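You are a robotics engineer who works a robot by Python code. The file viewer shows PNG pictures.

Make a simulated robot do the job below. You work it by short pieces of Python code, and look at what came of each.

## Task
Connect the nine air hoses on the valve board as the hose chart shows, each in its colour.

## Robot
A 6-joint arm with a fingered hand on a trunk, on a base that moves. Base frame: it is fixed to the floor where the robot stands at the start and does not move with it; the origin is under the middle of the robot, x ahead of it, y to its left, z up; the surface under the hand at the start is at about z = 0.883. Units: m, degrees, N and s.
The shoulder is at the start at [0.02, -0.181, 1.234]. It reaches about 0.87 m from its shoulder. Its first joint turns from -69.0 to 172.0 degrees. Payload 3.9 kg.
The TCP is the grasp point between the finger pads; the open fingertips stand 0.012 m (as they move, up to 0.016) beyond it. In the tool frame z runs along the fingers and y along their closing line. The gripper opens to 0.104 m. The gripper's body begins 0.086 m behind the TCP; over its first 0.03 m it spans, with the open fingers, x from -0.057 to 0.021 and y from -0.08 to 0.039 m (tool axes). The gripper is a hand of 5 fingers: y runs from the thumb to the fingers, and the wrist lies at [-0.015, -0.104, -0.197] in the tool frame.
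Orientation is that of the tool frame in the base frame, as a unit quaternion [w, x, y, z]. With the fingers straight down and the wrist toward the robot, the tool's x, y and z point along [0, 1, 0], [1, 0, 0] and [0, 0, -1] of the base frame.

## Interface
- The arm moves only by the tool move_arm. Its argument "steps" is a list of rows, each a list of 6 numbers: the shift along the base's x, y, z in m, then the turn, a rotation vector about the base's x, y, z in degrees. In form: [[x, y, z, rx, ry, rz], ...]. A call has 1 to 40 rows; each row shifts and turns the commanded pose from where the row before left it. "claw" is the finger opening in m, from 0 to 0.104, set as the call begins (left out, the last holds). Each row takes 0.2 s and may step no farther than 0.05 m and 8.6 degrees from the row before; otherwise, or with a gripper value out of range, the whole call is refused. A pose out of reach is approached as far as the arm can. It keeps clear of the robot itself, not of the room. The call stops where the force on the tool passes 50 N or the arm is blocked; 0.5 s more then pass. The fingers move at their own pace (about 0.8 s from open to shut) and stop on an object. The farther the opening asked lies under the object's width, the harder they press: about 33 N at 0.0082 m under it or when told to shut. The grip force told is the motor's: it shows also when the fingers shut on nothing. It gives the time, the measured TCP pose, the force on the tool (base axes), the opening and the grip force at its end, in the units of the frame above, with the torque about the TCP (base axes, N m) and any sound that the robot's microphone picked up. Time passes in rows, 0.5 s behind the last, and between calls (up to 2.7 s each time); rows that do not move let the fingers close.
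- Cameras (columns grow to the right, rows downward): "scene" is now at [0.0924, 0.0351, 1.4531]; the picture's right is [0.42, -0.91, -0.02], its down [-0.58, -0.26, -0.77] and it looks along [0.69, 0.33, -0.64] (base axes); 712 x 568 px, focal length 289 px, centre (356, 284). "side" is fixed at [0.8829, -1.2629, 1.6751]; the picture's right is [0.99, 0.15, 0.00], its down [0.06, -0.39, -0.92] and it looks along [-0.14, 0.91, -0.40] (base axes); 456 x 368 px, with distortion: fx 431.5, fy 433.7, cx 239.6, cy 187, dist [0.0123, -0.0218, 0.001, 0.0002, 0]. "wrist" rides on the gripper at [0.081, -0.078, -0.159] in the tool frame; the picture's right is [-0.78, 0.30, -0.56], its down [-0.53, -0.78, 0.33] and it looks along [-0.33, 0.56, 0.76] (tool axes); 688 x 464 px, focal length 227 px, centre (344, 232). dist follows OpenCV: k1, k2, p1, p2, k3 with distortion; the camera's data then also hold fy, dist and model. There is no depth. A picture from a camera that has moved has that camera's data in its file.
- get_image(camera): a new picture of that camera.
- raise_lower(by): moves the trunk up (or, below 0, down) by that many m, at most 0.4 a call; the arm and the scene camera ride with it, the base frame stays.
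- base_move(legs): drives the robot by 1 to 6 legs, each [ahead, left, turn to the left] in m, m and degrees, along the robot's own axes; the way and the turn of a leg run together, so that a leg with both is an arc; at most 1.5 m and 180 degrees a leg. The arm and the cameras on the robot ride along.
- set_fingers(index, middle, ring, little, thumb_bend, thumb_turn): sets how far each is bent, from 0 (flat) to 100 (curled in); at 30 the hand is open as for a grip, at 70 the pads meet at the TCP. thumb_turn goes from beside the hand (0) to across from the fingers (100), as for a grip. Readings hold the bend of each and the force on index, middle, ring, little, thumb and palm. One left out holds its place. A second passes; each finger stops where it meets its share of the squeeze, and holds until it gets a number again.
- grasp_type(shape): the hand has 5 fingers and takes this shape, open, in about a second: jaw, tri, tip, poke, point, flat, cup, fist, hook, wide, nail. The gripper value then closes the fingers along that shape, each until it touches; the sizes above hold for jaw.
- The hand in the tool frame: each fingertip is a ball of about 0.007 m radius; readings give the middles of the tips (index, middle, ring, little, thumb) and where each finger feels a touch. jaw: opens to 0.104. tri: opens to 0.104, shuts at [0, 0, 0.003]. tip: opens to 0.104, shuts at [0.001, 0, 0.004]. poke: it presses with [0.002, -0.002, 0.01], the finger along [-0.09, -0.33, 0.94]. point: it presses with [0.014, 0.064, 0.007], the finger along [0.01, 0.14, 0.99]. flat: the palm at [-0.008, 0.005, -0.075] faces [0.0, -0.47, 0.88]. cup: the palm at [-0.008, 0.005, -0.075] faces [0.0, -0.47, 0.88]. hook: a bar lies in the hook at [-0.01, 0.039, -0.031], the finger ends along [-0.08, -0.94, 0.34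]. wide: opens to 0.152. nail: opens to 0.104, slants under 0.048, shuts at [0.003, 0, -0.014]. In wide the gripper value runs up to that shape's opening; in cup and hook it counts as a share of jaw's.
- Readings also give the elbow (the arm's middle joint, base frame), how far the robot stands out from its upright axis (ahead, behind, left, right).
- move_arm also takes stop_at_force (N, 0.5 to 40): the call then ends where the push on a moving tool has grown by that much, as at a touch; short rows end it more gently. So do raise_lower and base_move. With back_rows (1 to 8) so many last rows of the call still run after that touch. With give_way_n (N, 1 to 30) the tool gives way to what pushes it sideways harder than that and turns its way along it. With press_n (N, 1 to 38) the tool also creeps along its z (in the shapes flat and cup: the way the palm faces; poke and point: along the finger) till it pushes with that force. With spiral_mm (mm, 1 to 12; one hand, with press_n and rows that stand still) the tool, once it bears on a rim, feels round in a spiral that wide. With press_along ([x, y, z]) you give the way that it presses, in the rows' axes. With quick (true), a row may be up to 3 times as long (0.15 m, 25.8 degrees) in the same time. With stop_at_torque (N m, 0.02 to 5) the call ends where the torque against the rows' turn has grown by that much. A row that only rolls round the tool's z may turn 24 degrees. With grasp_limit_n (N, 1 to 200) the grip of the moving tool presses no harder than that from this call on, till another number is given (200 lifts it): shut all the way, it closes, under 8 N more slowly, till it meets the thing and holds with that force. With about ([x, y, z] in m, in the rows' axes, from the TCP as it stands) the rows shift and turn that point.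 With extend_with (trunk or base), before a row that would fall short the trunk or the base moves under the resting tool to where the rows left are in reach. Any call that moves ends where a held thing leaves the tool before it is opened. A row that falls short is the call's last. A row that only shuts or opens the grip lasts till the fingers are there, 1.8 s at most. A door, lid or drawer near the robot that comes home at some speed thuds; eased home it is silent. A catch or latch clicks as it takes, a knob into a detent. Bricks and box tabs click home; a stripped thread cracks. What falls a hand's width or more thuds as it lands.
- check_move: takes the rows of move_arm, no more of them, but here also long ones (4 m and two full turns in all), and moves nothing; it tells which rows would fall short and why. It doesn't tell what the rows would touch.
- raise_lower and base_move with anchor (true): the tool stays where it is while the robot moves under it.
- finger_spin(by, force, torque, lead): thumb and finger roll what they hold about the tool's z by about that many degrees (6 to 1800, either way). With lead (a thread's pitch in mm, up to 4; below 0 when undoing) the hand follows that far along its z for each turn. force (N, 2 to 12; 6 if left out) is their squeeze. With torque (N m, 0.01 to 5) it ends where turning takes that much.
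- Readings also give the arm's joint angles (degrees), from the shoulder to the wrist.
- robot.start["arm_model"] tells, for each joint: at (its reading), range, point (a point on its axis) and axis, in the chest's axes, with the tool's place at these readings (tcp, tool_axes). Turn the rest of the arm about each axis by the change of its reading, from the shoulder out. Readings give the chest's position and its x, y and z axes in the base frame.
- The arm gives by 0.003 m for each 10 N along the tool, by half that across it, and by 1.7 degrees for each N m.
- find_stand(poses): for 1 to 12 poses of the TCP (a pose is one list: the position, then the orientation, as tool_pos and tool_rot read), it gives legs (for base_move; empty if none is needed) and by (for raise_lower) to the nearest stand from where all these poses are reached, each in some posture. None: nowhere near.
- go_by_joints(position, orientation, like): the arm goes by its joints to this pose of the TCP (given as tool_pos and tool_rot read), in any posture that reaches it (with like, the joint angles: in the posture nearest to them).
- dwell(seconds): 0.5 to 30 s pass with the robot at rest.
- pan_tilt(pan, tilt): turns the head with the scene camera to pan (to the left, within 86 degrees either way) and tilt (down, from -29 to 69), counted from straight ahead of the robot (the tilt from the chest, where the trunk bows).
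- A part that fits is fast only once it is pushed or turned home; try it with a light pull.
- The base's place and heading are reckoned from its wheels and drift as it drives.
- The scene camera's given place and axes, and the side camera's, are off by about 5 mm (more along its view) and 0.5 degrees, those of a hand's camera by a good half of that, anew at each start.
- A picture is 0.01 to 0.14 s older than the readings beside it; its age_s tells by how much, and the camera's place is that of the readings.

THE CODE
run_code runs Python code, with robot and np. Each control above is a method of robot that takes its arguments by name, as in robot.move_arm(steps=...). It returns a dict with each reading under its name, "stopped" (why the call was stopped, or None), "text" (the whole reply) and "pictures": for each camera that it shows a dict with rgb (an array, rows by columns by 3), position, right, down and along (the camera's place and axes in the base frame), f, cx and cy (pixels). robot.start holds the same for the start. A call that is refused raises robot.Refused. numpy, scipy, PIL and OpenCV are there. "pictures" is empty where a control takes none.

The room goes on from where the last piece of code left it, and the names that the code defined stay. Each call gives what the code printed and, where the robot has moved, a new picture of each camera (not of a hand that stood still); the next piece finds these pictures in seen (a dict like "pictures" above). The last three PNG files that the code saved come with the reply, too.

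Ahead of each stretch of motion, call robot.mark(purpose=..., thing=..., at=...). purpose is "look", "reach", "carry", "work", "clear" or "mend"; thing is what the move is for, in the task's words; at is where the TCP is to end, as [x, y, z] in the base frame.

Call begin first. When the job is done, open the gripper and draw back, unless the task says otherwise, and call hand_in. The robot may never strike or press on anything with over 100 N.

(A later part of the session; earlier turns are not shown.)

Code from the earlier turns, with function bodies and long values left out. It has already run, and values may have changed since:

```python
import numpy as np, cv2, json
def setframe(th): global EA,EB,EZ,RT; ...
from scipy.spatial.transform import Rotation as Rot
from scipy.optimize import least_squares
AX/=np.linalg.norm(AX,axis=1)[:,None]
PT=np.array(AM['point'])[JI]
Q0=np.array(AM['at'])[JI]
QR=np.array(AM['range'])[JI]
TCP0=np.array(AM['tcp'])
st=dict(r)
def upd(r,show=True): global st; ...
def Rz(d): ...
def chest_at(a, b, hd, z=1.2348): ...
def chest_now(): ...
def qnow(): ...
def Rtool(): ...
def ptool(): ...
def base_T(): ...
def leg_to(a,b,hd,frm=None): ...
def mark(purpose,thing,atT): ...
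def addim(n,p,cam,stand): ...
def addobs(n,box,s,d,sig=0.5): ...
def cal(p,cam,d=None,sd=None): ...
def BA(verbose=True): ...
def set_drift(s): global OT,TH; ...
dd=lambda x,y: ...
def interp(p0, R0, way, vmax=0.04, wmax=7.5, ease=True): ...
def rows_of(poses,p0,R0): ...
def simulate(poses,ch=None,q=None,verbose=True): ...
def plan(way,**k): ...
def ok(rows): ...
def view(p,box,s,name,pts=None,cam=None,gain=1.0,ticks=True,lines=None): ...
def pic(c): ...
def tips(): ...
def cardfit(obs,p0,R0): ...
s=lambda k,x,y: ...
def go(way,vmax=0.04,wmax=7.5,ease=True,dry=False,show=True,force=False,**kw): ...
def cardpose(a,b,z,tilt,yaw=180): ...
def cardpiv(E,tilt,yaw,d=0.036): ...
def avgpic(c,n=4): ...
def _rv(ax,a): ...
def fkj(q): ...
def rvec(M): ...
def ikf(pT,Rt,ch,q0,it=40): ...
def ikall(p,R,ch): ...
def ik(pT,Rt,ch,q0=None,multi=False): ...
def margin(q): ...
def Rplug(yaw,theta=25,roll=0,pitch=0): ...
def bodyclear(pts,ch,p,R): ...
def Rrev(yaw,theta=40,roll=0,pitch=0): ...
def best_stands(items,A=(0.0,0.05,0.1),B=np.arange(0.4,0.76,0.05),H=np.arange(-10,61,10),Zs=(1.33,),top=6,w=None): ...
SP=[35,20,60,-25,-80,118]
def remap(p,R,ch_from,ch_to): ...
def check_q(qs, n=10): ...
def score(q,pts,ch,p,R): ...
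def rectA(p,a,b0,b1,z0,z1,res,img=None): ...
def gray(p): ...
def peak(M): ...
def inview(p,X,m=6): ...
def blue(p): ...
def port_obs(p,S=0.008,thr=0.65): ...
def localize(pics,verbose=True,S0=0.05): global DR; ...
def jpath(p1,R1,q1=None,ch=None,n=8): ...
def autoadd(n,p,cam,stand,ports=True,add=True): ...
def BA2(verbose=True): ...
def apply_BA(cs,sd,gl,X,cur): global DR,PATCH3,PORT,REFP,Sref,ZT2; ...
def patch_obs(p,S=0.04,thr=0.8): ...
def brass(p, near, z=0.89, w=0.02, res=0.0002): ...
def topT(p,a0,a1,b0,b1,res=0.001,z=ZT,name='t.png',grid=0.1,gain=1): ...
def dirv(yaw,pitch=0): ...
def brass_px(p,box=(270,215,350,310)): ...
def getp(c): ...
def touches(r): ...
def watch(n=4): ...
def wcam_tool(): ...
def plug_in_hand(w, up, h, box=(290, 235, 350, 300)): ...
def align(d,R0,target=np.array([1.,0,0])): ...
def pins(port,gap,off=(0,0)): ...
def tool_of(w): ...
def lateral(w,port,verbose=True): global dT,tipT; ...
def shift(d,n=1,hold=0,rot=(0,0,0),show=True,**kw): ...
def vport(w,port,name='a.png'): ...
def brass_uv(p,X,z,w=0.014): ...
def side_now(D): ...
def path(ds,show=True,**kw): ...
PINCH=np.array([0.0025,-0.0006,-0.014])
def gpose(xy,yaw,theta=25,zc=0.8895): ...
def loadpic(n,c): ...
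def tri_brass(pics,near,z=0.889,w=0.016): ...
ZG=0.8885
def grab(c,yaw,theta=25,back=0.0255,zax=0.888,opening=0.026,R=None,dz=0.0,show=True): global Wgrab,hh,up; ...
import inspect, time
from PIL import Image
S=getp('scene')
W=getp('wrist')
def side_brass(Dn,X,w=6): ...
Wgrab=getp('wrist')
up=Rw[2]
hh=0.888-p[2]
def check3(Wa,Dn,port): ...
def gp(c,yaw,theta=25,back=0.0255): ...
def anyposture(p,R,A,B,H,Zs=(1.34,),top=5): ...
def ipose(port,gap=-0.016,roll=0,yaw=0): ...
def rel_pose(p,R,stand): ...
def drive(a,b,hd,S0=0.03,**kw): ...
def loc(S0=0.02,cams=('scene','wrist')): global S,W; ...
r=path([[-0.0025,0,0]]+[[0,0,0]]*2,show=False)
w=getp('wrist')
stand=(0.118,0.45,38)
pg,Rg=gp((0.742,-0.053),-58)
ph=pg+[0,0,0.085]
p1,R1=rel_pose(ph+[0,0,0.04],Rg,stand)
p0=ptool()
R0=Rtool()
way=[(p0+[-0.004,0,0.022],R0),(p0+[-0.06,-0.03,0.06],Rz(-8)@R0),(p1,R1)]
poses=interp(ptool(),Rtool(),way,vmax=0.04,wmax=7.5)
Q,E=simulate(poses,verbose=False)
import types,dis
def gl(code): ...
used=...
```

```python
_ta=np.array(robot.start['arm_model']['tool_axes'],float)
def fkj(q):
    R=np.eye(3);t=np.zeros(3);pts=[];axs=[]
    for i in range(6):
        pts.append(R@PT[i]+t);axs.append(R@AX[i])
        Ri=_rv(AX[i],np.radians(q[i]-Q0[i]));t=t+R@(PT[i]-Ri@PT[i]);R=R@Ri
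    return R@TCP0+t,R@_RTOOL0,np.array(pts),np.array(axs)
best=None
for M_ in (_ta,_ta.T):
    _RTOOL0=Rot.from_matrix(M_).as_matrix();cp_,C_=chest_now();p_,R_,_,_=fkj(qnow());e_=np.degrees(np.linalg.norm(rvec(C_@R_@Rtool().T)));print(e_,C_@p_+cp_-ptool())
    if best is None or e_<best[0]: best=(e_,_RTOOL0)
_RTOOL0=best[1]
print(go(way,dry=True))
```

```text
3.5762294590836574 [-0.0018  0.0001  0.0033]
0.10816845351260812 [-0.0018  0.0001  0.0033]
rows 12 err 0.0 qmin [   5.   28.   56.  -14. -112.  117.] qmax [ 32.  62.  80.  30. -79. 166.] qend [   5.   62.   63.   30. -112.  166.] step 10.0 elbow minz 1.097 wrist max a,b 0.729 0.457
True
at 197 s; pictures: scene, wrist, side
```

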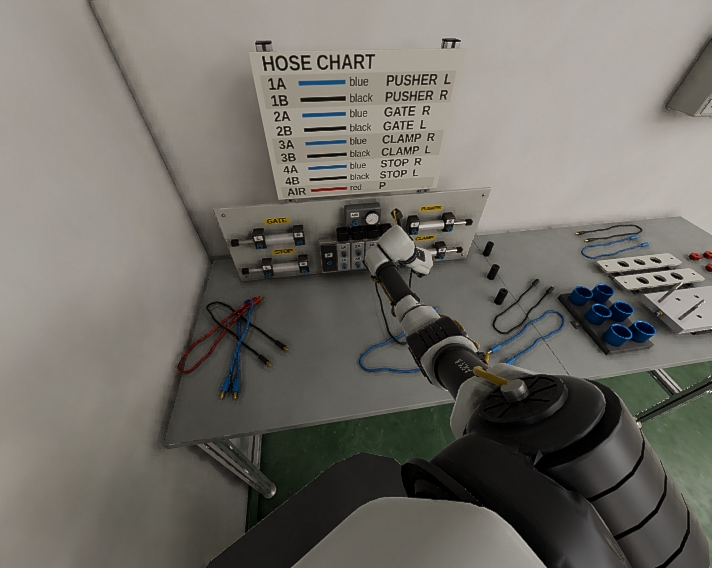

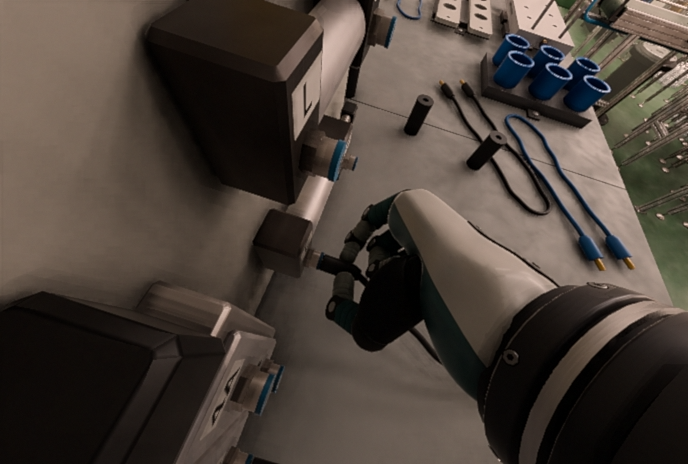

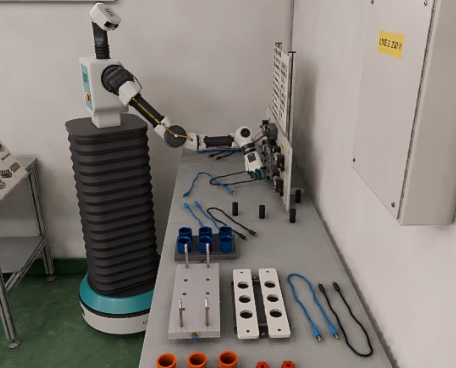

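```python
pA=ptool();RA=Rtool()
p1,R1=rel_pose(ph+[0,0,0.035],Rplug(-46),stand)
mark('clear','black hose at CLAMP L',pA+[-0.06,-0.03,0.06])
r=path([[0.001,0,0],[0,0,0]],claw=0.026,show=False)
mark('reach','second black hose, plug',pg)
r=go([(pA+[-0.004,0,0.022],RA,0.02),(pA+[-0.06,-0.03,0.06],Rz(-8)@RA),(p1,R1)])
r=drive(*stand)
print(brass(W,(0.742,-0.053),0.888,0.02))
topT(W,0.55,0.85,-0.15,0.2,res=0.0004,z=0.888,name='t.png',grid=0.05,gain=1.6)
```

```text
rows 13 err 0.0 qmin [ -15.   27.   53.  -15. -106.  117.] qmax [ 33.  73.  83.  45. -77. 171.] qend [ -15.   73.   76.   45. -101.  171.] step 9.0 elbow minz 1.098 wrist max a,b 0.732 0.459
t 201.6 stop None T [0.5997 0.0763 0.992 ] F [ 0.3655 -0.1908  0.8   ] M [ 0.0319 -0.0385 -0.01  ] gap 0.0263 gf 0.0 ff [0.1, 0.0, 0.0, 0.0, 0.0, 0.0] q [-19.7, 76.2, 0.0, 77.7, 49.3, -98.6, 173.6]
{"joints allow a turn about the tool's z of": [0.0, -10.0]}
t 204.3 stop None T [ 0.7273 -0.0367  0.9927] F [-0.6301 -0.054  -0.2   ] M [0.0023 0.0097 0.03  ] gap 0.0263 gf 0.0 ff [0.1, 0.0, 0.0, 0.1, 0.1, 0.0] q [-19.7, 76.2, 0.0, 77.8, 49.3, -98.7, 173.7]
drift [-21.7  -1.4] -1.68 n 34 rms 0.11 base [ 0.115  0.443 37.716]
(array([ 0.7432, -0.0494]), np.float64(122.30187606346539), array([0.0048, 0.0153]))
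at 204 s; pictures: scene, wrist, side, t.png
```

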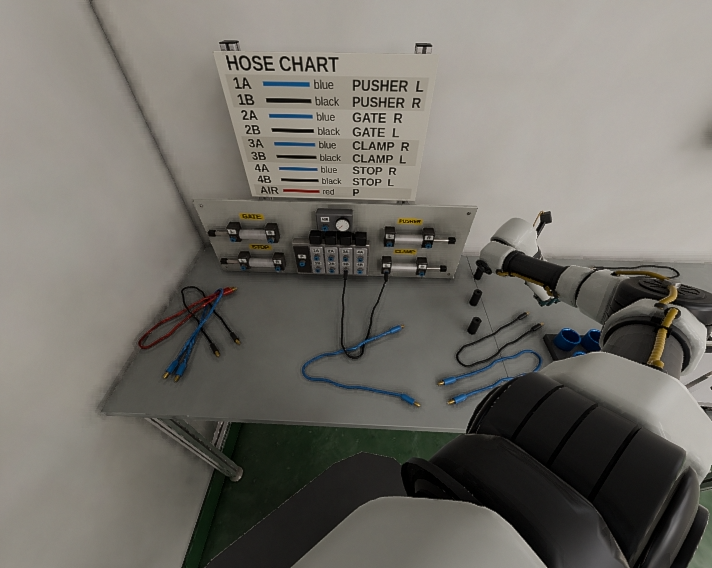

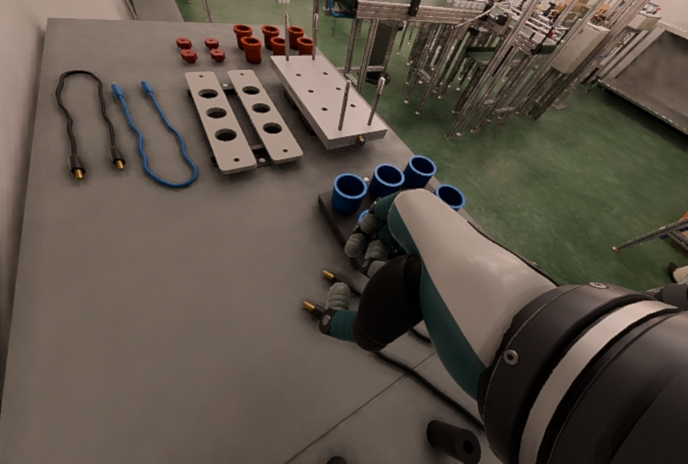

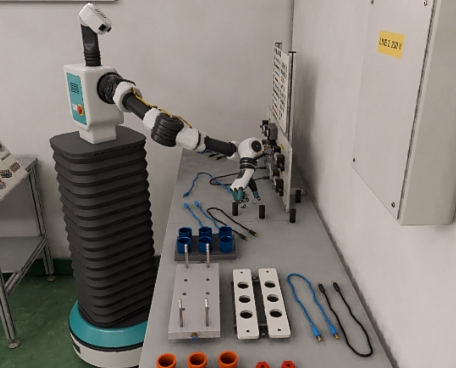

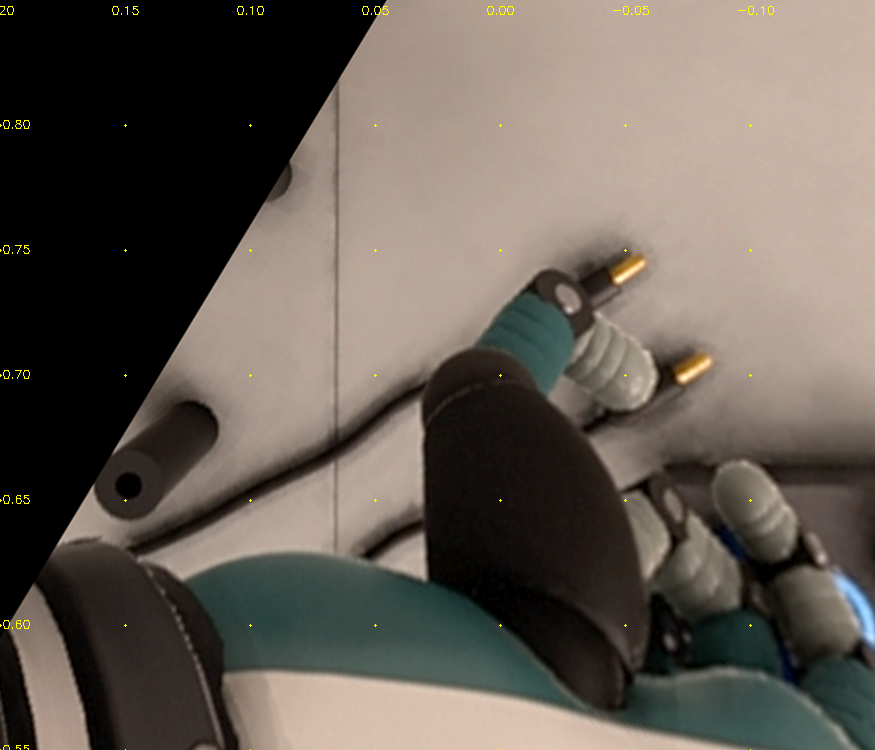

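```python
def grab(c,yaw,theta=25,back=0.024,zax=0.888,opening=0.026,R=None,dz=0.0,show=True,press=3.5,refine=True,lim=8):
    global up,hh,Wgrab,Wpre
    c=np.array(c[:2],float);Rg=Rplug(yaw,theta) if R is None else R
    f=lambda c:np.r_[c-dirv(yaw)[:2]*back,ZG+dz]-Rg@PINCH
    pt=f(c);way=[(pt+[0,0,0.016],Rg)]
    if ptool()[2]-pt[2]>0.06: way=[(pt+[0,0,0.04],Rg)]+way
    r=go(way,vmax=0.03,claw=opening,show=False)
    Wpre=getp('wrist')
    if refine:
        try:
            c2,ang,sz=brass(Wpre,c,zax,0.014);dy=(ang-yaw+90)%180-90;print('refined',c2,round(yaw+dy,1),sz,'shift',(c2-c).round(4))
            if np.linalg.norm(c2-c)>0.008 or abs(dy)>16 or sz[1]<0.011: print('not as expected');return None
            yaw=yaw+dy*0.7;pt=f(c2)
        except Exception as e: print('no brass',e);return None
    p0=tool_of(Wpre)[0];d=pt-p0
    r=path([[d[0],d[1],-0.005]]+[[0,0,(d[2]+0.005-0.001)/3]]*3,stop_at_force=5,show=show)
    if r['stopped'] and ptool()[2]>pt[2]+0.005: print('stopped high',touches(r));return None
    r=path([[0,0,0]]*2,claw=0,grasp_limit_n=lim,press_n=press,press_along=[0,0,-1],show=show);print('tips',tips()[[0,4]],touches(r))
    Wgrab=getp('wrist');p,Rw=tool_of(Wgrab);up=Rw[2];hh=zax-p[2];print('hh',round(hh,4),brass_px(Wgrab,(290,235,350,300)))
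    Image.fromarray(np.hstack([view(v,(280,230,380,315),8,None,gain=2.5) for v in (Wpre,Wgrab)])).save('a.png')
    return r
pg,Rg=gp((0.7428,-0.050),-58,back=0.024)
print(go([(pg+[0,0,0.04],Rg),(pg,Rg)],dry=True))
r=grab((0.7428,-0.050),-58)
```

```text
rows 5 err 0.007 qmin [  -7.   44.   11.   -4. -104.  158.] qmax [ 37.  66.  71.  35. -81. 167.] qend [ 37.  44.  11.  -4. -81. 158.] step 19.0 elbow minz 1.146 wrist max a,b 0.769 0.105
True
refined [ 0.7447 -0.0504] -56.7 [0.0049 0.0163] shift [ 0.0019 -0.0004]
t 207.6 stop None T [ 0.7321 -0.0333  0.8735] F [0.4101 0.8257 1.3   ] M [ 0.0461 -0.0217  0.04  ] gap 0.0259 gf 0.0 ff [0.6, 0.0, 0.0, 0.0, 0.7, 0.0] q [33.6, 44.3, 0.0, 16.4, -1.3, -84.2, 157.8]
{'touch': [[-0.0025, 0.0153, -0.007], None, None, None, [-0.0012, -0.0233, -0.008]], "joints allow a turn about the tool's z of": [0.0, -150.0]}
t 209.1 stop None T [ 0.7327 -0.032   0.8727] F [-0.5083 -0.3894  3.3   ] M [-0.0001  0.0412  0.    ] gap 0.0097 gf 7.6 ff [8.5, 0.1, 0.1, 0.1, 7.2, 0.1] q [34.9, 44.1, 0.0, 14.2, -2.2, -83.0, 157.8]
{'mean force': [0.28, 0.14, 2.98], 'touch': [[0.0036, 0.0073, -0.0131], None, None, None, [0.0025, -0.0088, -0.0139]], "joints allow a turn about the tool's z of": [0.0, -150.0]}
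tips [[ 0.7229 -0.0358  0.8877]
 [ 0.7416 -0.0216  0.8891]] [[0.7253, -0.0341, 0.8861], None, None, None, [0.7382, -0.0244, 0.8864]]
hh 0.0143 (array([314.5, 261.7]), np.float64(18.4), array([ 5.4, 19.9]))
at 209 s; pictures: scene, wrist, side, a.png
```

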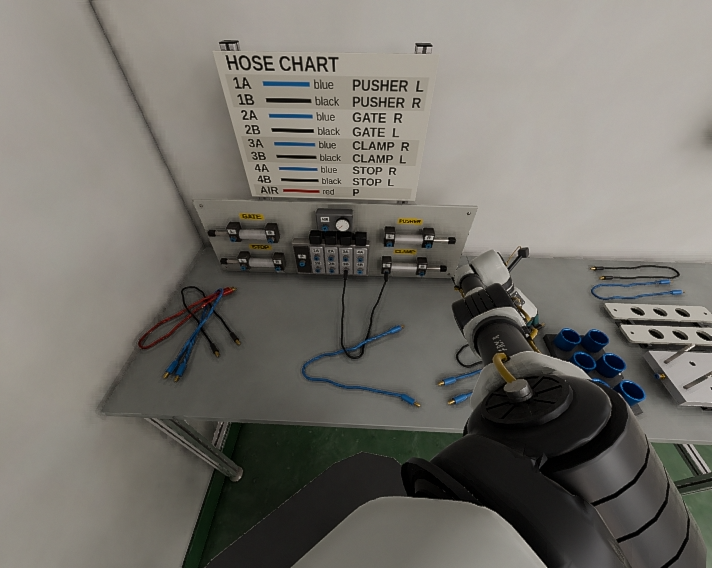

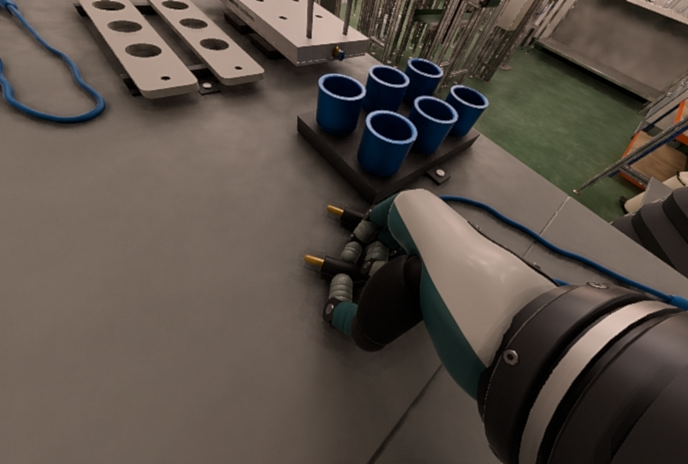

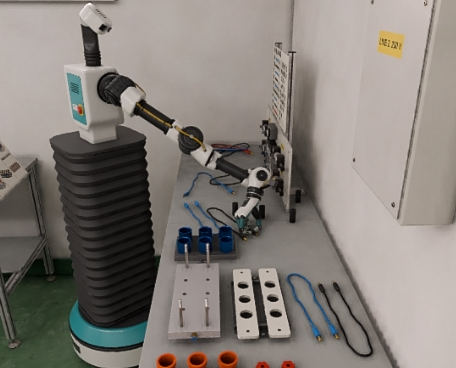

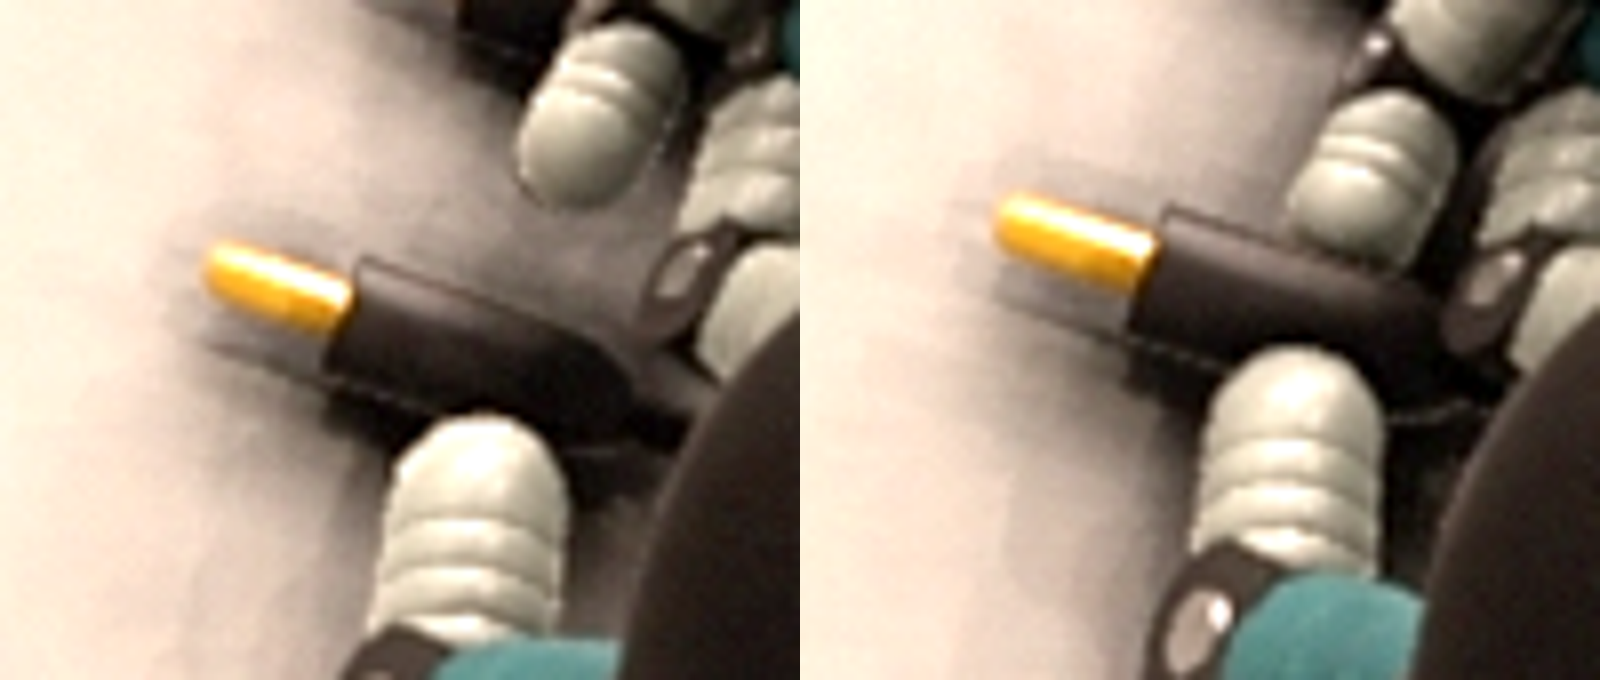

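```python
def sethh():
    global hh
    t=np.array([x for x in (st['touch'][0],st['touch'][4]) if x is not None]);h=float((t@up).mean());hh=h+(0.002 if h<0.009 else 0.0008 if h<0.012 else 0);return hh
print(sethh())
def attitudes(p,ch=None,yaws=np.arange(-60,121,15),pitches=(0,20,40,60),rolls=(0,),q0=None,top=5,pref=None):
    ch=ch or chest_now();out=[]
    for y in yaws:
        for pi in pitches:
            for ro in rolls:
                R=Rplug(y,roll=ro,pitch=pi);q,e,pts=ikf(p,R,ch,SP if q0 is None else q0)
                if e<2e-3: out.append((min(score(q,pts,ch,np.array(p),R),(88-q[1])),int(y),pi,ro,q.round().astype(int).tolist()))
    out.sort(key=lambda t:-t[0]);print(np.round(p,2),[(round(o[0]),)+o[1:] for o in out[:top]]);return out
for p_ in ([0.72,-0.03,0.93],[0.66,0.02,1.1],[0.61,0.1,1.25],[0.6,0.18,1.42],[0.62,0.3,1.52],[0.66,0.5,1.52],[0.66,0.7,1.45]): o=attitudes(np.array(p_),top=4)
```

```text
0.01352061538422256
[ 0.72 -0.03  0.93] [(16, 90, 0, 0, [-42, 69, 36, -3, 47, 115]), (12, 60, 40, 0, [-30, 55, 32, 22, 52, 124]), (8, -45, 0, 0, [-5, 58, 68, 26, -100, 164]), (8, -60, 0, 0, [14, 52, 49, 16, -105, 164])]
[0.66 0.02 1.1 ] [(-1, 105, 40, 0, [-37, 72, 19, 4, 100, 132])]
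[0.61 0.1  1.25] []
[0.6  0.18 1.42] []
[0.62 0.3  1.52] [(19, -15, 60, 0, [63, 5, 119, -86, -96, 85]), (17, -30, 60, 0, [63, 7, 108, -98, -98, 95]), (13, 0, 60, 0, [66, 7, 128, -70, -102, 74]), (11, -45, 60, 0, [64, 10, 97, -107, -104, 103])]
[0.66 0.5  1.52] [(21, 105, 40, 0, [66, 53, 115, 79, -94, 88]), (21, 120, 40, 0, [70, 51, 103, 92, -94, 74]), (20, 120, 60, 0, [51, 68, 108, 109, -60, 77]), (13, 45, 60, 0, [65, -9, 127, -39, -102, 76])]
[0.66 0.7  1.45] [(38, 120, 60, 0, [56, 18, 106, 62, -77, 76]), (29, 105, 60, 0, [53, 9, 115, 38, -81, 84]), (18, 90, 60, 0, [52, -5, 118, 11, -86, 82]), (17, 120, 40, 0, [67, 13, 99, 53, -98, 66])]
at 209 s; pictures: none, as the robot has not moved
```

```python
for yw in (20,50,80):
    items=[(np.array([0.70,-0.02,0.99]),Rplug(min(yw,20)),SP),(np.array([0.66,0.02,1.12]),Rplug(yw,pitch=15),SP),(np.array([0.61,0.08,1.28]),Rplug(yw,pitch=35),SP),(np.array([0.6,0.14,1.5]),Rplug(yw,pitch=60),SP)]
    print(yw);o=best_stands(items,A=(-0.05,0.02,0.1),B=np.arange(0.1,0.55,0.1),H=np.arange(-40,21,10),Zs=(1.343,),top=4)
```

```text
20
22.0 (-0.05, 0.3, 20.0, 1.343) [38. 32. 22. 27.] [[36, 25, 58, -13, -68, 90], [27, 30, 93, -8, -83, 98], [31, 26, 116, -14, -93, 102], [59, 9, 112, -29, -88, 96]]
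20.4 (0.1, 0.5, -10.0, 1.343) [36. 39. 23. 20.] [[42, 14, 56, -8, -59, 65], [32, 19, 94, 3, -76, 72], [31, 24, 121, 10, -87, 89], [57, 10, 123, 2, -95, 92]]
20.1 (0.02, 0.4, 0.0, 1.343) [32. 38. 26. 20.] [[44, 13, 52, -16, -60, 76], [34, 15, 90, -9, -77, 79], [36, 11, 116, -10, -89, 85], [60, -3, 115, -20, -88, 87]]
18.8 (0.02, 0.4, 10.0, 1.343) [46. 35. 19. 19.] [[32, 26, 66, -7, -67, 82], [22, 34, 100, 2, -80, 94], [23, 39, 125, 3, -91, 108], [56, 15, 122, -13, -96, 95]]
50
27.5 (0.02, 0.4, 0.0, 1.343) [32. 44. 29. 28.] [[44, 13, 52, -16, -60, 76], [33, 29, 90, 29, -71, 54], [31, 40, 115, 41, -73, 81], [55, 28, 116, 36, -81, 96]]
27.5 (0.1, 0.5, -10.0, 1.343) [36. 44. 32. 27.] [[42, 14, 56, -8, -59, 65], [34, 32, 87, 41, -71, 43], [28, 50, 112, 60, -65, 74], [52, 42, 117, 58, -72, 97]]
24.2 (-0.05, 0.2, 20.0, 1.343) [37. 40. 24. 27.] [[39, 14, 58, -24, -72, 94], [26, 28, 99, 11, -75, 75], [31, 28, 120, 13, -85, 90], [58, 11, 116, 3, -88, 93]]
23.2 (0.02, 0.3, 0.0, 1.343) [25. 36. 24. 23.] [[40, 2, 59, -27, -66, 81], [33, 13, 97, 13, -77, 56], [36, 13, 120, 19, -88, 74], [59, 1, 119, 13, -92, 87]]
80
39.6 (0.1, 0.5, 0.0, 1.343) [49. 40. 48. 49.] [[30, 28, 69, 1, -64, 72], [37, 52, 70, 80, -75, 10], [25, 75, 90, 116, -62, 31], [51, 68, 95, 114, -64, 64]]
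34.0 (-0.05, 0.2, 20.0, 1.343) [37. 47. 34. 36.] [[39, 14, 58, -24, -72, 94], [29, 41, 90, 50, -68, 45], [29, 52, 110, 62, -64, 72], [56, 37, 108, 56, -72, 90]]
33.7 (0.02, 0.4, 10.0, 1.343) [46. 49. 34. 42.] [[32, 26, 66, -7, -67, 82], [29, 54, 79, 76, -66, 24], [14, 83, 98, 113, -44, 42], [48, 66, 102, 98, -57, 76]]
32.2 (0.02, 0.4, 0.0, 1.343) [32. 38. 39. 41.] [[44, 13, 52, -16, -60, 76], [47, 34, 68, 60, -77, 15], [42, 45, 93, 81, -76, 45], [62, 39, 95, 83, -74, 73]]
at 209 s; pictures: none, as the robot has not moved
```

```python
def fmap(P,stands,yaws,pitch=0,roll=0):
    print('P',P,'yaws',list(map(int,yaws)))
    for s_ in stands:
        ch=chest_at(*s_,1.343);row=[]
        for y in yaws:
            R=Rplug(y,pitch=pitch,roll=roll);q,e,pts=ikf(np.array(P),R,ch,[20,35,70,0,-85,110-y*0.8])
            row.append('%4d'%min(score(q,pts,ch,np.array(P),R),88-q[1]) if e<2e-3 and q[4]<0 else '   .')
        print(s_,''.join(row))
Y=np.arange(-60,91,10)
for P_ in ([0.71,-0.02,0.94],[0.68,0.0,1.0]):
    fmap(P_,[(0.115,0.443,h) for h in (38,30,20,10,0)]+[(0.08,0.35,h) for h in (30,20,10)],Y)
fmap([0.68,0.0,1.0],[(0.115,0.443,h) for h in (38,30,20,10,0)],Y,pitch=25)
```

```text
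P [0.71, -0.02, 0.94] yaws [-60, -50, -40, -30, -20, -10, 0, 10, 20, 30, 40, 50, 60, 70, 80, 90]
(0.115, 0.443, 38)    1   0   .   .   .   .   .   .   .   .   .   .   .   .   .   .
(0.115, 0.443, 30)    7   8  12  17  21  18   .   .   .   .   .   .   .   .   .   2
(0.115, 0.443, 20)   10  14  16  19  24  30  37  37  31  25  21  16  10  12  17  22
(0.115, 0.443, 10)    .   6  22  26  30  34  39  45  51  47  41  37  35  37  38  29
(0.115, 0.443, 0)    .   .   0  18  28  35  37  40  43  46  45  44  44  40  30   .
(0.08, 0.35, 30)    6   6   8  11  16  21  28  33  25  14   .   .   .   .   .   2
(0.08, 0.35, 20)    .  14  15  18  21  26  31  37  43  45  41  37  31  28  29  30
(0.08, 0.35, 10)    .   .  10  24  28  32  37  41  44  47  49  46  44  44  46  43
P [0.68, 0.0, 1.0] yaws [-60, -50, -40, -30, -20, -10, 0, 10, 20, 30, 40, 50, 60, 70, 80, 90]
(0.115, 0.443, 38)    .   .   .   .   .   .   .   .   .   .   .   .   .   .   .   .
(0.115, 0.443, 30)    .   .   2   .   .   .   .   .   .   .   .   .   .   .   .   .
(0.115, 0.443, 20)    .   .   1   5  10  17  27   .   .   .   .   .   .   .   .   .
(0.115, 0.443, 10)    3   5   8  12  16  20  26  32  39  38  32  27  24  23  24  27
(0.115, 0.443, 0)    5  13  16  19  23  27  31  35  39  43  47  50  50  48  47  42
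(0.08, 0.35, 30)    .   .   .   .   2   9  20   .   .   .   .   .   .   .   .   .
(0.08, 0.35, 20)    .   .   0   4   8  12  17  23  31  35  25  12   .   .   .   6
(0.08, 0.35, 10)    4   5   8  11  16  20  24  28  32  37  42  45  46  43  41  40
P [0.68, 0.0, 1.0] yaws [-60, -50, -40, -30, -20, -10, 0, 10, 20, 30, 40, 50, 60, 70, 80, 90]
(0.115, 0.443, 38)    .   .   .   .   .   .   .   .   .   .   .   .   .   .   .   .
(0.115, 0.443, 30)    .   .   .   .   .   .   .   .   .   .   .   .   .   .   .   .
(0.115, 0.443, 20)    4   8  13  18  17  14   3   .   .   .   .   .   .   .   0  16
(0.115, 0.443, 10)    9  16  22  28  33  37  39  39  34  21   9   2   6  20  26  24
(0.115, 0.443, 0)    6  16  25  27  30  36  40  43  37  31  28  27  32  41  35   .
at 209 s; pictures: none, as the robot has not moved
```

```python
mark('carry','second black hose to port 4B',ipose('4B',0.012,8)[0])
r=go([(ptool()+[0,0,0.02],Rtool()),(np.array([0.715,-0.02,0.928]),Rplug(-52))],vmax=0.02)
r=upd(robot.base_move(legs=[leg_to(0.115,0.46,10)],anchor=True));loc(0.03)
print(brass_px(W,(290,235,350,300)))
way=[(np.array([0.69,-0.01,0.99]),Rplug(-15,pitch=5)),(np.array([0.66,0.02,1.12]),Rplug(25,pitch=15)),(np.array([0.61,0.07,1.28]),Rplug(55,pitch=35)),(np.array([0.6,0.12,1.5]),Rplug(65,pitch=60))]
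print(go(way,dry=True))
```

```text
rows 5 err 0.002 qmin [   2.   44.   11.   -4. -105.  157.] qmax [ 37.  55.  64.  23. -82. 166.] qend [   2.   55.   64.   23. -105.  166.] step 22.0 elbow minz 1.14 wrist max a,b 0.769 0.121
t 211.2 stop None T [ 0.7144 -0.0216  0.9276] F [ 0.3883 -0.096  -0.2   ] M [ 0.    0.   -0.02] gap 0.0074 gf 3.5 ff [4.4, 0.0, 0.1, 0.0, 4.4, 0.1] q [0.1, 56.0, 0.0, 65.5, 24.9, -105.2, 167.6]
{'touch': [[0.0032, 0.0053, -0.0136], None, None, None, [0.0023, -0.0086, -0.0147]], "joints allow a turn about the tool's z of": [10.0, -70.0]}
t 215.0 stop None T [ 0.7107 -0.0294  0.9267] F [-0.5323 -0.4865  0.1   ] M [ 0.017  -0.0145  0.02  ] gap 0.0074 gf 3.4 ff [4.1, 0.0, 0.1, 0.0, 4.0, 0.0] q [49.4, 25.3, 0.0, 22.0, -25.3, -88.5, 149.0]
{'touch': [[0.004, 0.0055, -0.0137], None, None, None, [0.003, -0.008, -0.0141]], 'cut short': 'leg 1'}
drift [-17.6  -2.3] -1.25 n 35 rms 0.13 base [ 0.12   0.46  15.749]
(array([313.9, 260.8]), np.float64(20.5), array([ 4.9, 20.5]))
rows 23 err 0.75 qmin [-27.  26.  29. -24. -95.  79.] qmax [ 46. 102. 127. 111. -58. 153.] qend [ 43. 101. 106. 111. -58.  88.] step 27.0 elbow minz 1.086 wrist max a,b 0.729 0.163
would fall short: row 9, 10, 11, 12, 13, 14, 15, 16, 17, 18, 19, 20, 21, 22, 23 (row 9: the arm can't take that pose from this posture; short by 0.012 m and 4.0 degrees; the last pose is in reach with the trunk moved by -0.15 m; with extend_with the robot looks for a place from which the rows are in reach)
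fingertips at the last pose, as now bent (base frame): [[0.578, 0.243, 1.505], [0.556, 0.204, 1.496], [0.553, 0.195, 1.48], [0.55, 0.19, 1.47], [0.554, 0.246, 1.504]]
False
at 215 s; pictures: scene, wrist, side
```

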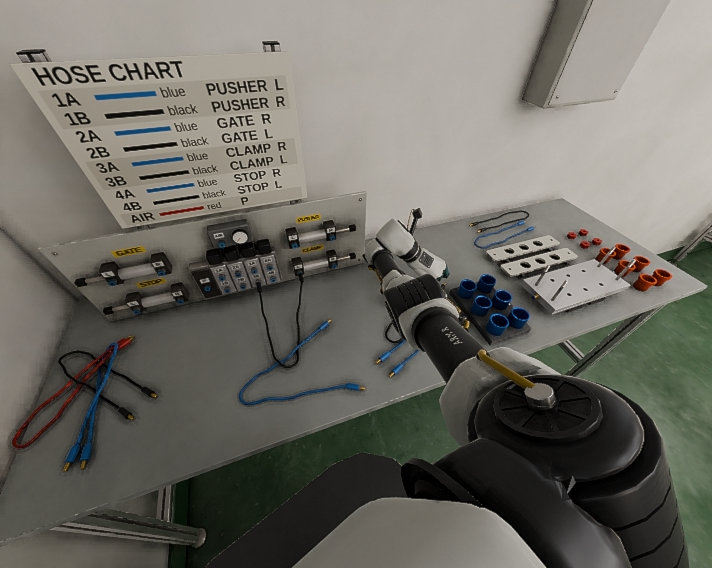

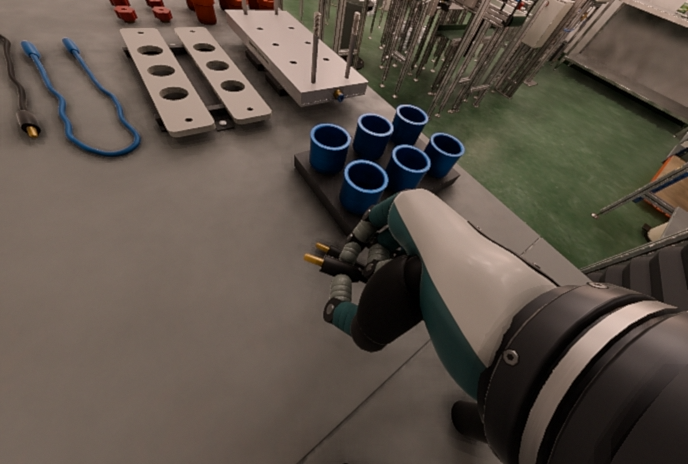

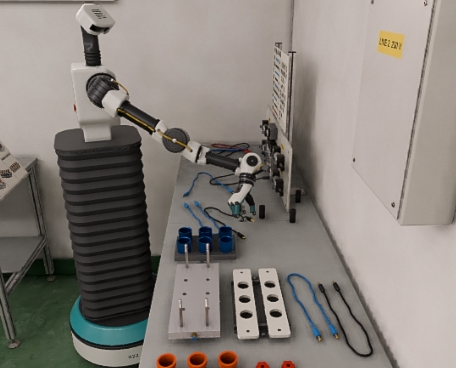

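```python
def att(R):
    d=R@np.array([0.906,0,0.423]);yw=np.degrees(np.arctan2(d[1],d[0]));pi=np.degrees(np.arcsin(d[2]));Rr=Rplug(yw,pitch=pi).T@R
    return round(yw),round(pi),round(np.degrees(rvec(Rr)@np.array([0.906,0,0.423])))
for p_ in ([0.62,0.12,1.5],[0.62,0.2,1.52],[0.62,0.25,1.52]): o=attitudes(np.array(p_),top=5,yaws=np.arange(-20,121,15),pitches=(30,45,60,75),rolls=(-25,0,25),q0=[55,20,110,10,-85,90])
wj=jpath(np.array([0.62,0.2,1.52]),Rplug(40,pitch=60),q1=[55,20,110,10,-85,90],n=10)
for p_,R_ in wj: print(p_.round(3),att(R_))
print(go(wj,dry=True))
```

```text
[0.62 0.12 1.5 ] [(30, -20, 75, -25, [49, 15, 103, -87, -85, 119]), (29, -5, 75, -25, [45, 18, 115, -71, -82, 113]), (26, -5, 60, -25, [52, 15, 115, -67, -89, 92]), (25, -20, 60, -25, [55, 12, 103, -84, -90, 100]), (23, -20, 75, 0, [47, 19, 121, -59, -87, 112])]
[0.62 0.2  1.52] [(23, -20, 75, -25, [54, 0, 99, -102, -81, 119]), (22, 10, 75, -25, [50, -1, 121, -69, -73, 100]), (22, 100, 75, 25, [60, 65, 74, 142, -88, 63]), (21, 115, 60, 0, [64, 67, 79, 131, -89, 55]), (21, -5, 75, -25, [51, -2, 110, -88, -74, 110])]
[0.62 0.25 1.52] [(24, 100, 75, 25, [57, 63, 83, 140, -80, 65]), (24, 115, 60, 0, [61, 64, 88, 128, -82, 59]), (22, 70, 45, 25, [66, 66, 104, 102, -92, 93]), (20, 100, 45, 0, [63, 68, 100, 110, -83, 68]), (18, 40, 45, 25, [60, 70, 126, 77, -92, 125])]
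Traceback (most recent call last):
  File "code118", line 6, in <module>
    wj=jpath(np.array([0.62,0.2,1.52]),Rplug(40,pitch=60),q1=[55,20,110,10,-85,90],n=10)
  File "code43", line 5, in jpath
    if e>0.002: raise RuntimeError('jpath ik err %f'%e)
                ^^^^^^^^^^^^^^^^^^^^^^^^^^^^^^^^^^^^^^^
RuntimeError: jpath ik err 0.217562
at 215 s; pictures: none, as the robot has not moved
```

```python
from scipy.sparse import lil_matrix
DPL=np.array([0.9063,0,0.4226])
def attf(R):
    d=R@DPL;yw=np.degrees(np.arctan2(d[1],d[0]));pi=np.degrees(np.arcsin(np.clip(d[2],-1,1)));l=-R[:,1]
    l0=np.array([-np.sin(np.radians(yw)),np.cos(np.radians(yw)),0]);u0=np.cross(d,l0);return yw,pi,np.degrees(np.arctan2(l@u0,l@l0))
def resample(Ps,N):
    Ps=np.array(Ps,float);s=np.r_[0,np.cumsum(np.linalg.norm(np.diff(Ps,axis=0),axis=1))];t=np.linspace(0,s[-1],N+1)[1:]
    return np.stack([np.interp(t,s,Ps[:,i]) for i in range(3)],1)
def optpath(Ps,N=12,Rend=None,qend=None,ch=None,q0=None,p0=None,tol=0.012,pitch=None,pmax=60,rmax=22,mg=22,verbose=True,init=None):
    # Ps: way points after the present one; attitude is free but for the end
    ch=ch or chest_now();cp,C=ch;live=q0 is None;q0=qnow() if live else np.array(q0,float)
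    def F(q):
        p,R,pts,_=fkj(q);return C@p+cp,C@R,pts@C.T+cp
    p0=F(q0)[0] if p0 is None else p0;P=resample([p0]+list(Ps),N)
    if Rend is not None:
        qe,e,_=ikf(P[-1],Rend,ch,q0 if qend is None else qend)
        if e>0.003: raise RuntimeError('end not reachable %.3f'%e)
    else: qe=np.array(q0 if qend is None else qend,float)
    X0=q0+(qe-q0)*np.linspace(0,1,N+1)[1:,None] if init is None else init
    M=3+6+6+2+4+12
    def res(x):
        Q=np.vstack([q0,x.reshape(N,6)]);out=[]
        for k in range(1,N+1):
            q=Q[k];p,R,pts=F(q);yw,pi,ro=attf(R);lo=QR[:,0].copy();lo[2]=8;hi=QR[:,1].copy();hi[1]=92;hi[4]=0;hi[2]=150
            r=list((p-P[k-1])/(tol if k<N else 0.002))
            r+=list(np.maximum(mg-(q-lo),0)/6)+list(np.maximum(mg-(hi-q),0)/6)
            r+=[max(0.07-bodyclear(pts,ch,p,R),0)/0.01,max(pts[[2,4],1].max()-0.95,0)/0.01]
            pt=0 if pitch is None else pitch(P[k-1])
            r+=[max(pi-pmax,0)/3+max(-pi-5,0)/3,max(abs(ro)-rmax,0)/3,(pi-pt)/40,ro/60]
            r+=list((q-Q[k-1])/14)
            r+=list((Q[k+1]-2*q+Q[k-1])/6) if k<N else (list((q-qe)*3) if Rend is not None else [0]*6)
            out+=r
        return np.array(out)
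    Sp=lil_matrix((N*M,N*6),dtype=int)
    for k in range(N): Sp[k*M:(k+1)*M,max(0,k-1)*6:min(N,k+2)*6]=1
    o=least_squares(res,np.array(X0).ravel(),jac_sparsity=Sp,max_nfev=120,x_scale=10.)
    Q=o.x.reshape(N,6);way=[]
    dp,dR=(ptool()-F(q0)[0],rvec(Rtool()@F(q0)[1].T)) if live else (np.zeros(3),np.zeros(3))
    for k,q in enumerate(Q):
        p,R,pts=F(q);s=1-(k+1)/N;way.append((p+dp*s,Rot.from_rotvec(dR*s).as_matrix()@R))
        if verbose: print(p.round(3),np.round(attf(R)).astype(int),q.round().astype(int),'off',round(np.linalg.norm(p-P[k]),3),'clr',round(bodyclear(pts,ch,p,R),2))
    if Rend is not None: way[-1]=(P[-1],Rend)
    return way,Q
hang=lambda P:np.clip((P[2]-0.95)/0.4,0,1)*50
t0=time.time()
way,Qp=optpath([[0.69,-0.02,1.0],[0.66,0.0,1.12],[0.62,0.05,1.3],[0.61,0.1,1.5]],N=12,pitch=hang,qend=[52,15,115,-40,-85,95]);print(time.time()-t0)
print(go(way,dry=True))
```

```text
[ 0.705 -0.027  0.971] [-46  13  -9] [ 37  24  43 -38 -95 149] off 0.011 clr 0.17
[ 0.691 -0.02   1.021] [-40  26 -14] [ 26  24  61 -48 -97 149] off 0.008 clr 0.16
[ 0.675 -0.01   1.07 ] [-32  36 -18] [ 17  26  76 -54 -97 149] off 0.004 clr 0.16
[0.662 0.    1.119] [-25  44 -21] [ 11  28  87 -57 -96 148] off 0.002 clr 0.17
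[0.651 0.014 1.166] [-21  50 -22] [  8  30  96 -59 -96 147] off 0.002 clr 0.18
[0.642 0.028 1.213] [-18  54 -22] [  9  32 103 -60 -97 144] off 0.003 clr 0.19
[0.632 0.042 1.26 ] [-17  58 -22] [ 11  32 109 -61 -98 140] off 0.005 clr 0.19
[0.624 0.055 1.308] [-16  60 -22] [ 16  32 113 -63 -98 132] off 0.006 clr 0.18
[0.62  0.066 1.355] [-15  60 -22] [ 24  30 116 -63 -97 123] off 0.004 clr 0.18
[0.617 0.077 1.403] [-13  60 -22] [ 32  28 118 -64 -96 113] off 0.002 clr 0.18
[0.614 0.088 1.451] [-11  60 -22] [ 42  24 118 -63 -94 103] off 0.002 clr 0.18
[0.61 0.1  1.5 ] [ -7  61 -22] [ 52  21 118 -62 -93  93] off 0.0 clr 0.19
3.9546847343444824
rows 19 err 0.0 qmin [  9.  21.  23. -63. -98.  93.] qmax [ 52.  32. 118. -28. -89. 150.] qend [ 52.  21. 118. -62. -93.  93.] step 10.0 elbow minz 1.06 wrist max a,b 0.734 0.279
True
at 215 s; pictures: scene, wrist, side
```

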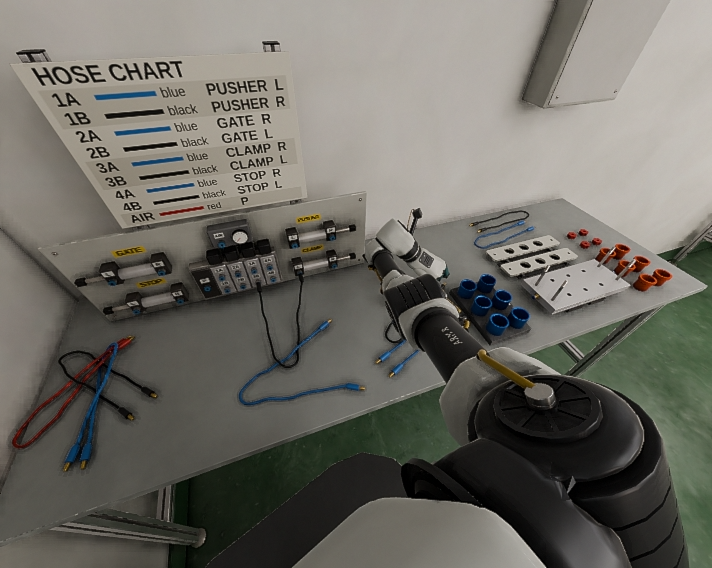

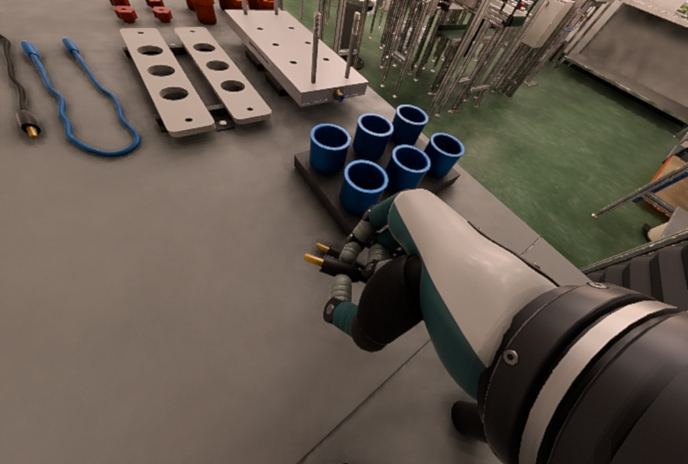

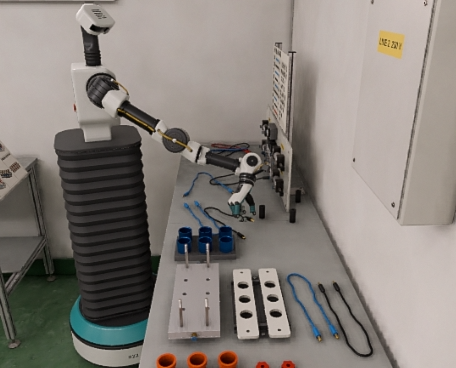

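```python
r=go(way[:7],vmax=0.03)
Dn=side_now(avgpic('side',4));view(Dn,(150,40,330,260),5,'a.png',gain=1.1)
print(brass_px(getp('wrist'),(290,235,350,300)))
```

```text
rows 15 err 0.0 qmin [  9.  24.  22. -61. -97. 140.] qmax [ 49.  32. 109. -28. -88. 150.] qend [ 11.  32. 109. -61. -97. 140.] step 10.0 elbow minz 1.06 wrist max a,b 0.734 0.241
t 219.0 stop None T [0.6322 0.0403 1.2609] F [ 0.4081  0.4165 -0.9   ] M [ 0.0051 -0.0218  0.    ] gap 0.0077 gf 4.0 ff [4.1, 0.1, 0.0, 0.0, 4.2, 0.0] q [11.1, 32.7, 0.0, 109.6, -60.8, -98.2, 139.4]
{'touch': [[0.0031, 0.0041, -0.013], None, None, None, [0.0035, -0.0078, -0.0136]], "joints allow a turn about the tool's z of": [40.0, -70.0]}
(array([315.1, 258.4]), np.float64(22.7), array([ 4.8, 19.7]))
at 219 s; pictures: scene, wrist, side, a.png
```

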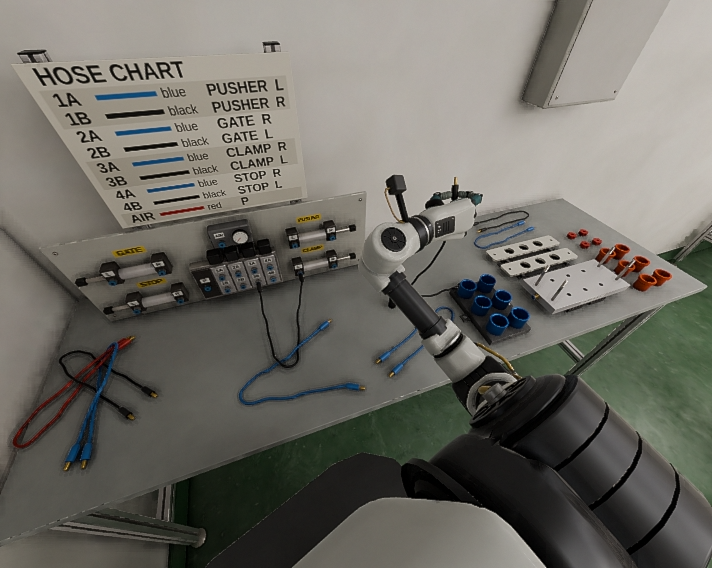

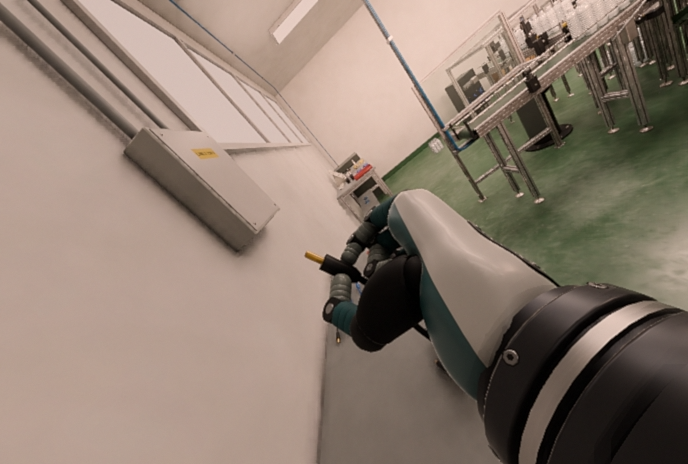

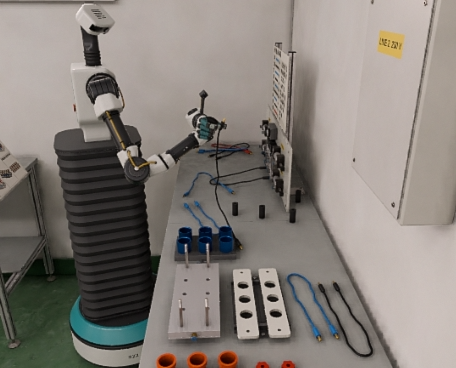

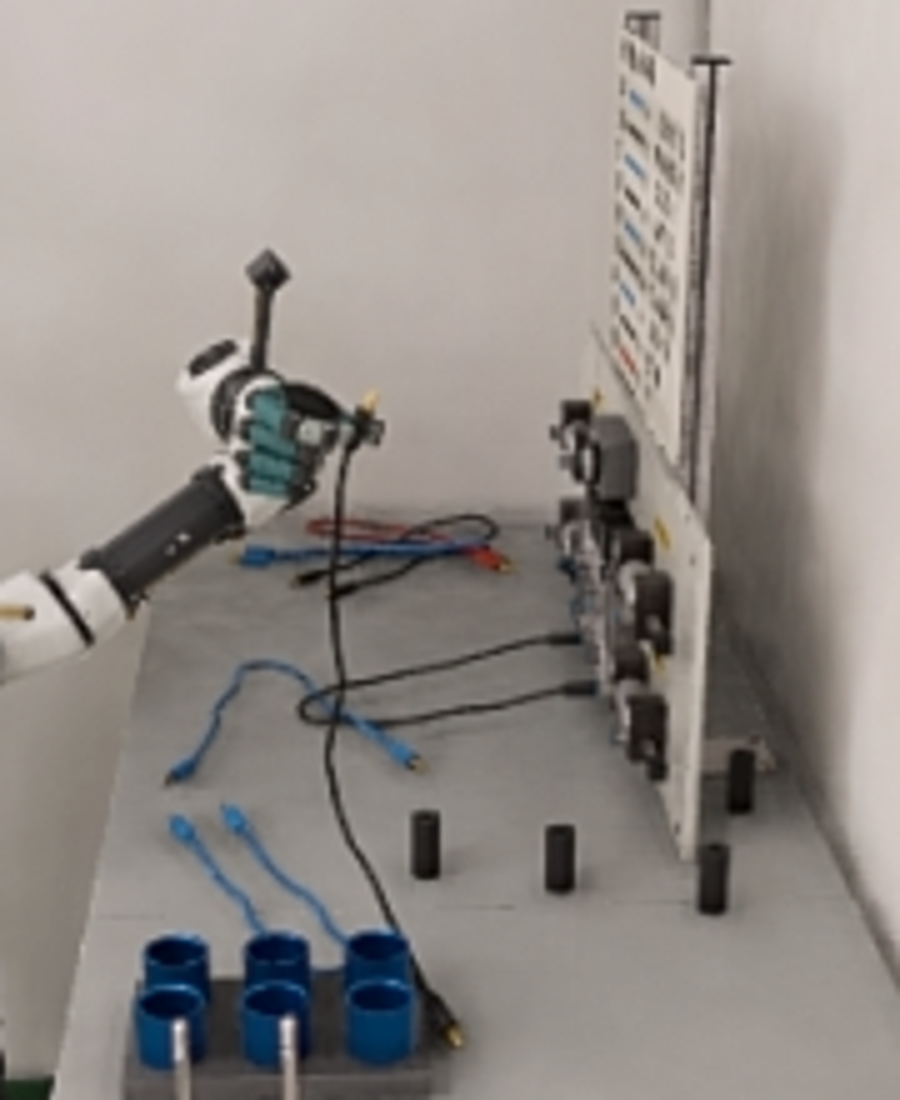

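```python
r=go(way[7:],vmax=0.03)
Dn=side_now(avgpic('side',2));view(Dn,(150,20,330,260),4.5,'a.png',gain=1.1)
S=getp('scene');view(S,(300,60,540,360),3.6,'b.png',gain=1.3)
print(brass_px(getp('wrist'),(290,235,350,300)))
```

```text
rows 10 err 0.0 qmin [ 12.  20. 110. -63. -98.  93.] qmax [ 52.  32. 118. -61. -93. 138.] qend [ 52.  20. 118. -62. -93.  93.] step 6.0 elbow minz 1.074 wrist max a,b 0.531 0.279
t 222.2 stop None T [0.6104 0.1024 1.4985] F [-0.7781  0.1861 -0.7   ] M [-0.007  -0.0292 -0.01  ] gap 0.0074 gf 4.1 ff [3.6, 0.0, 0.0, 0.1, 3.8, 0.0] q [51.4, 20.1, 0.0, 118.6, -62.4, -92.0, 92.9]
{'touch': [[0.0041, 0.0048, -0.0137], None, None, None, [0.0019, -0.0088, -0.0139]], "joints allow a turn about the tool's z of": [40.0, -50.0]}
(array([316.2, 257.6]), np.float64(26.2), array([ 5.6, 20.7]))
at 226 s; pictures: scene, wrist, side, a.png, b.png
```

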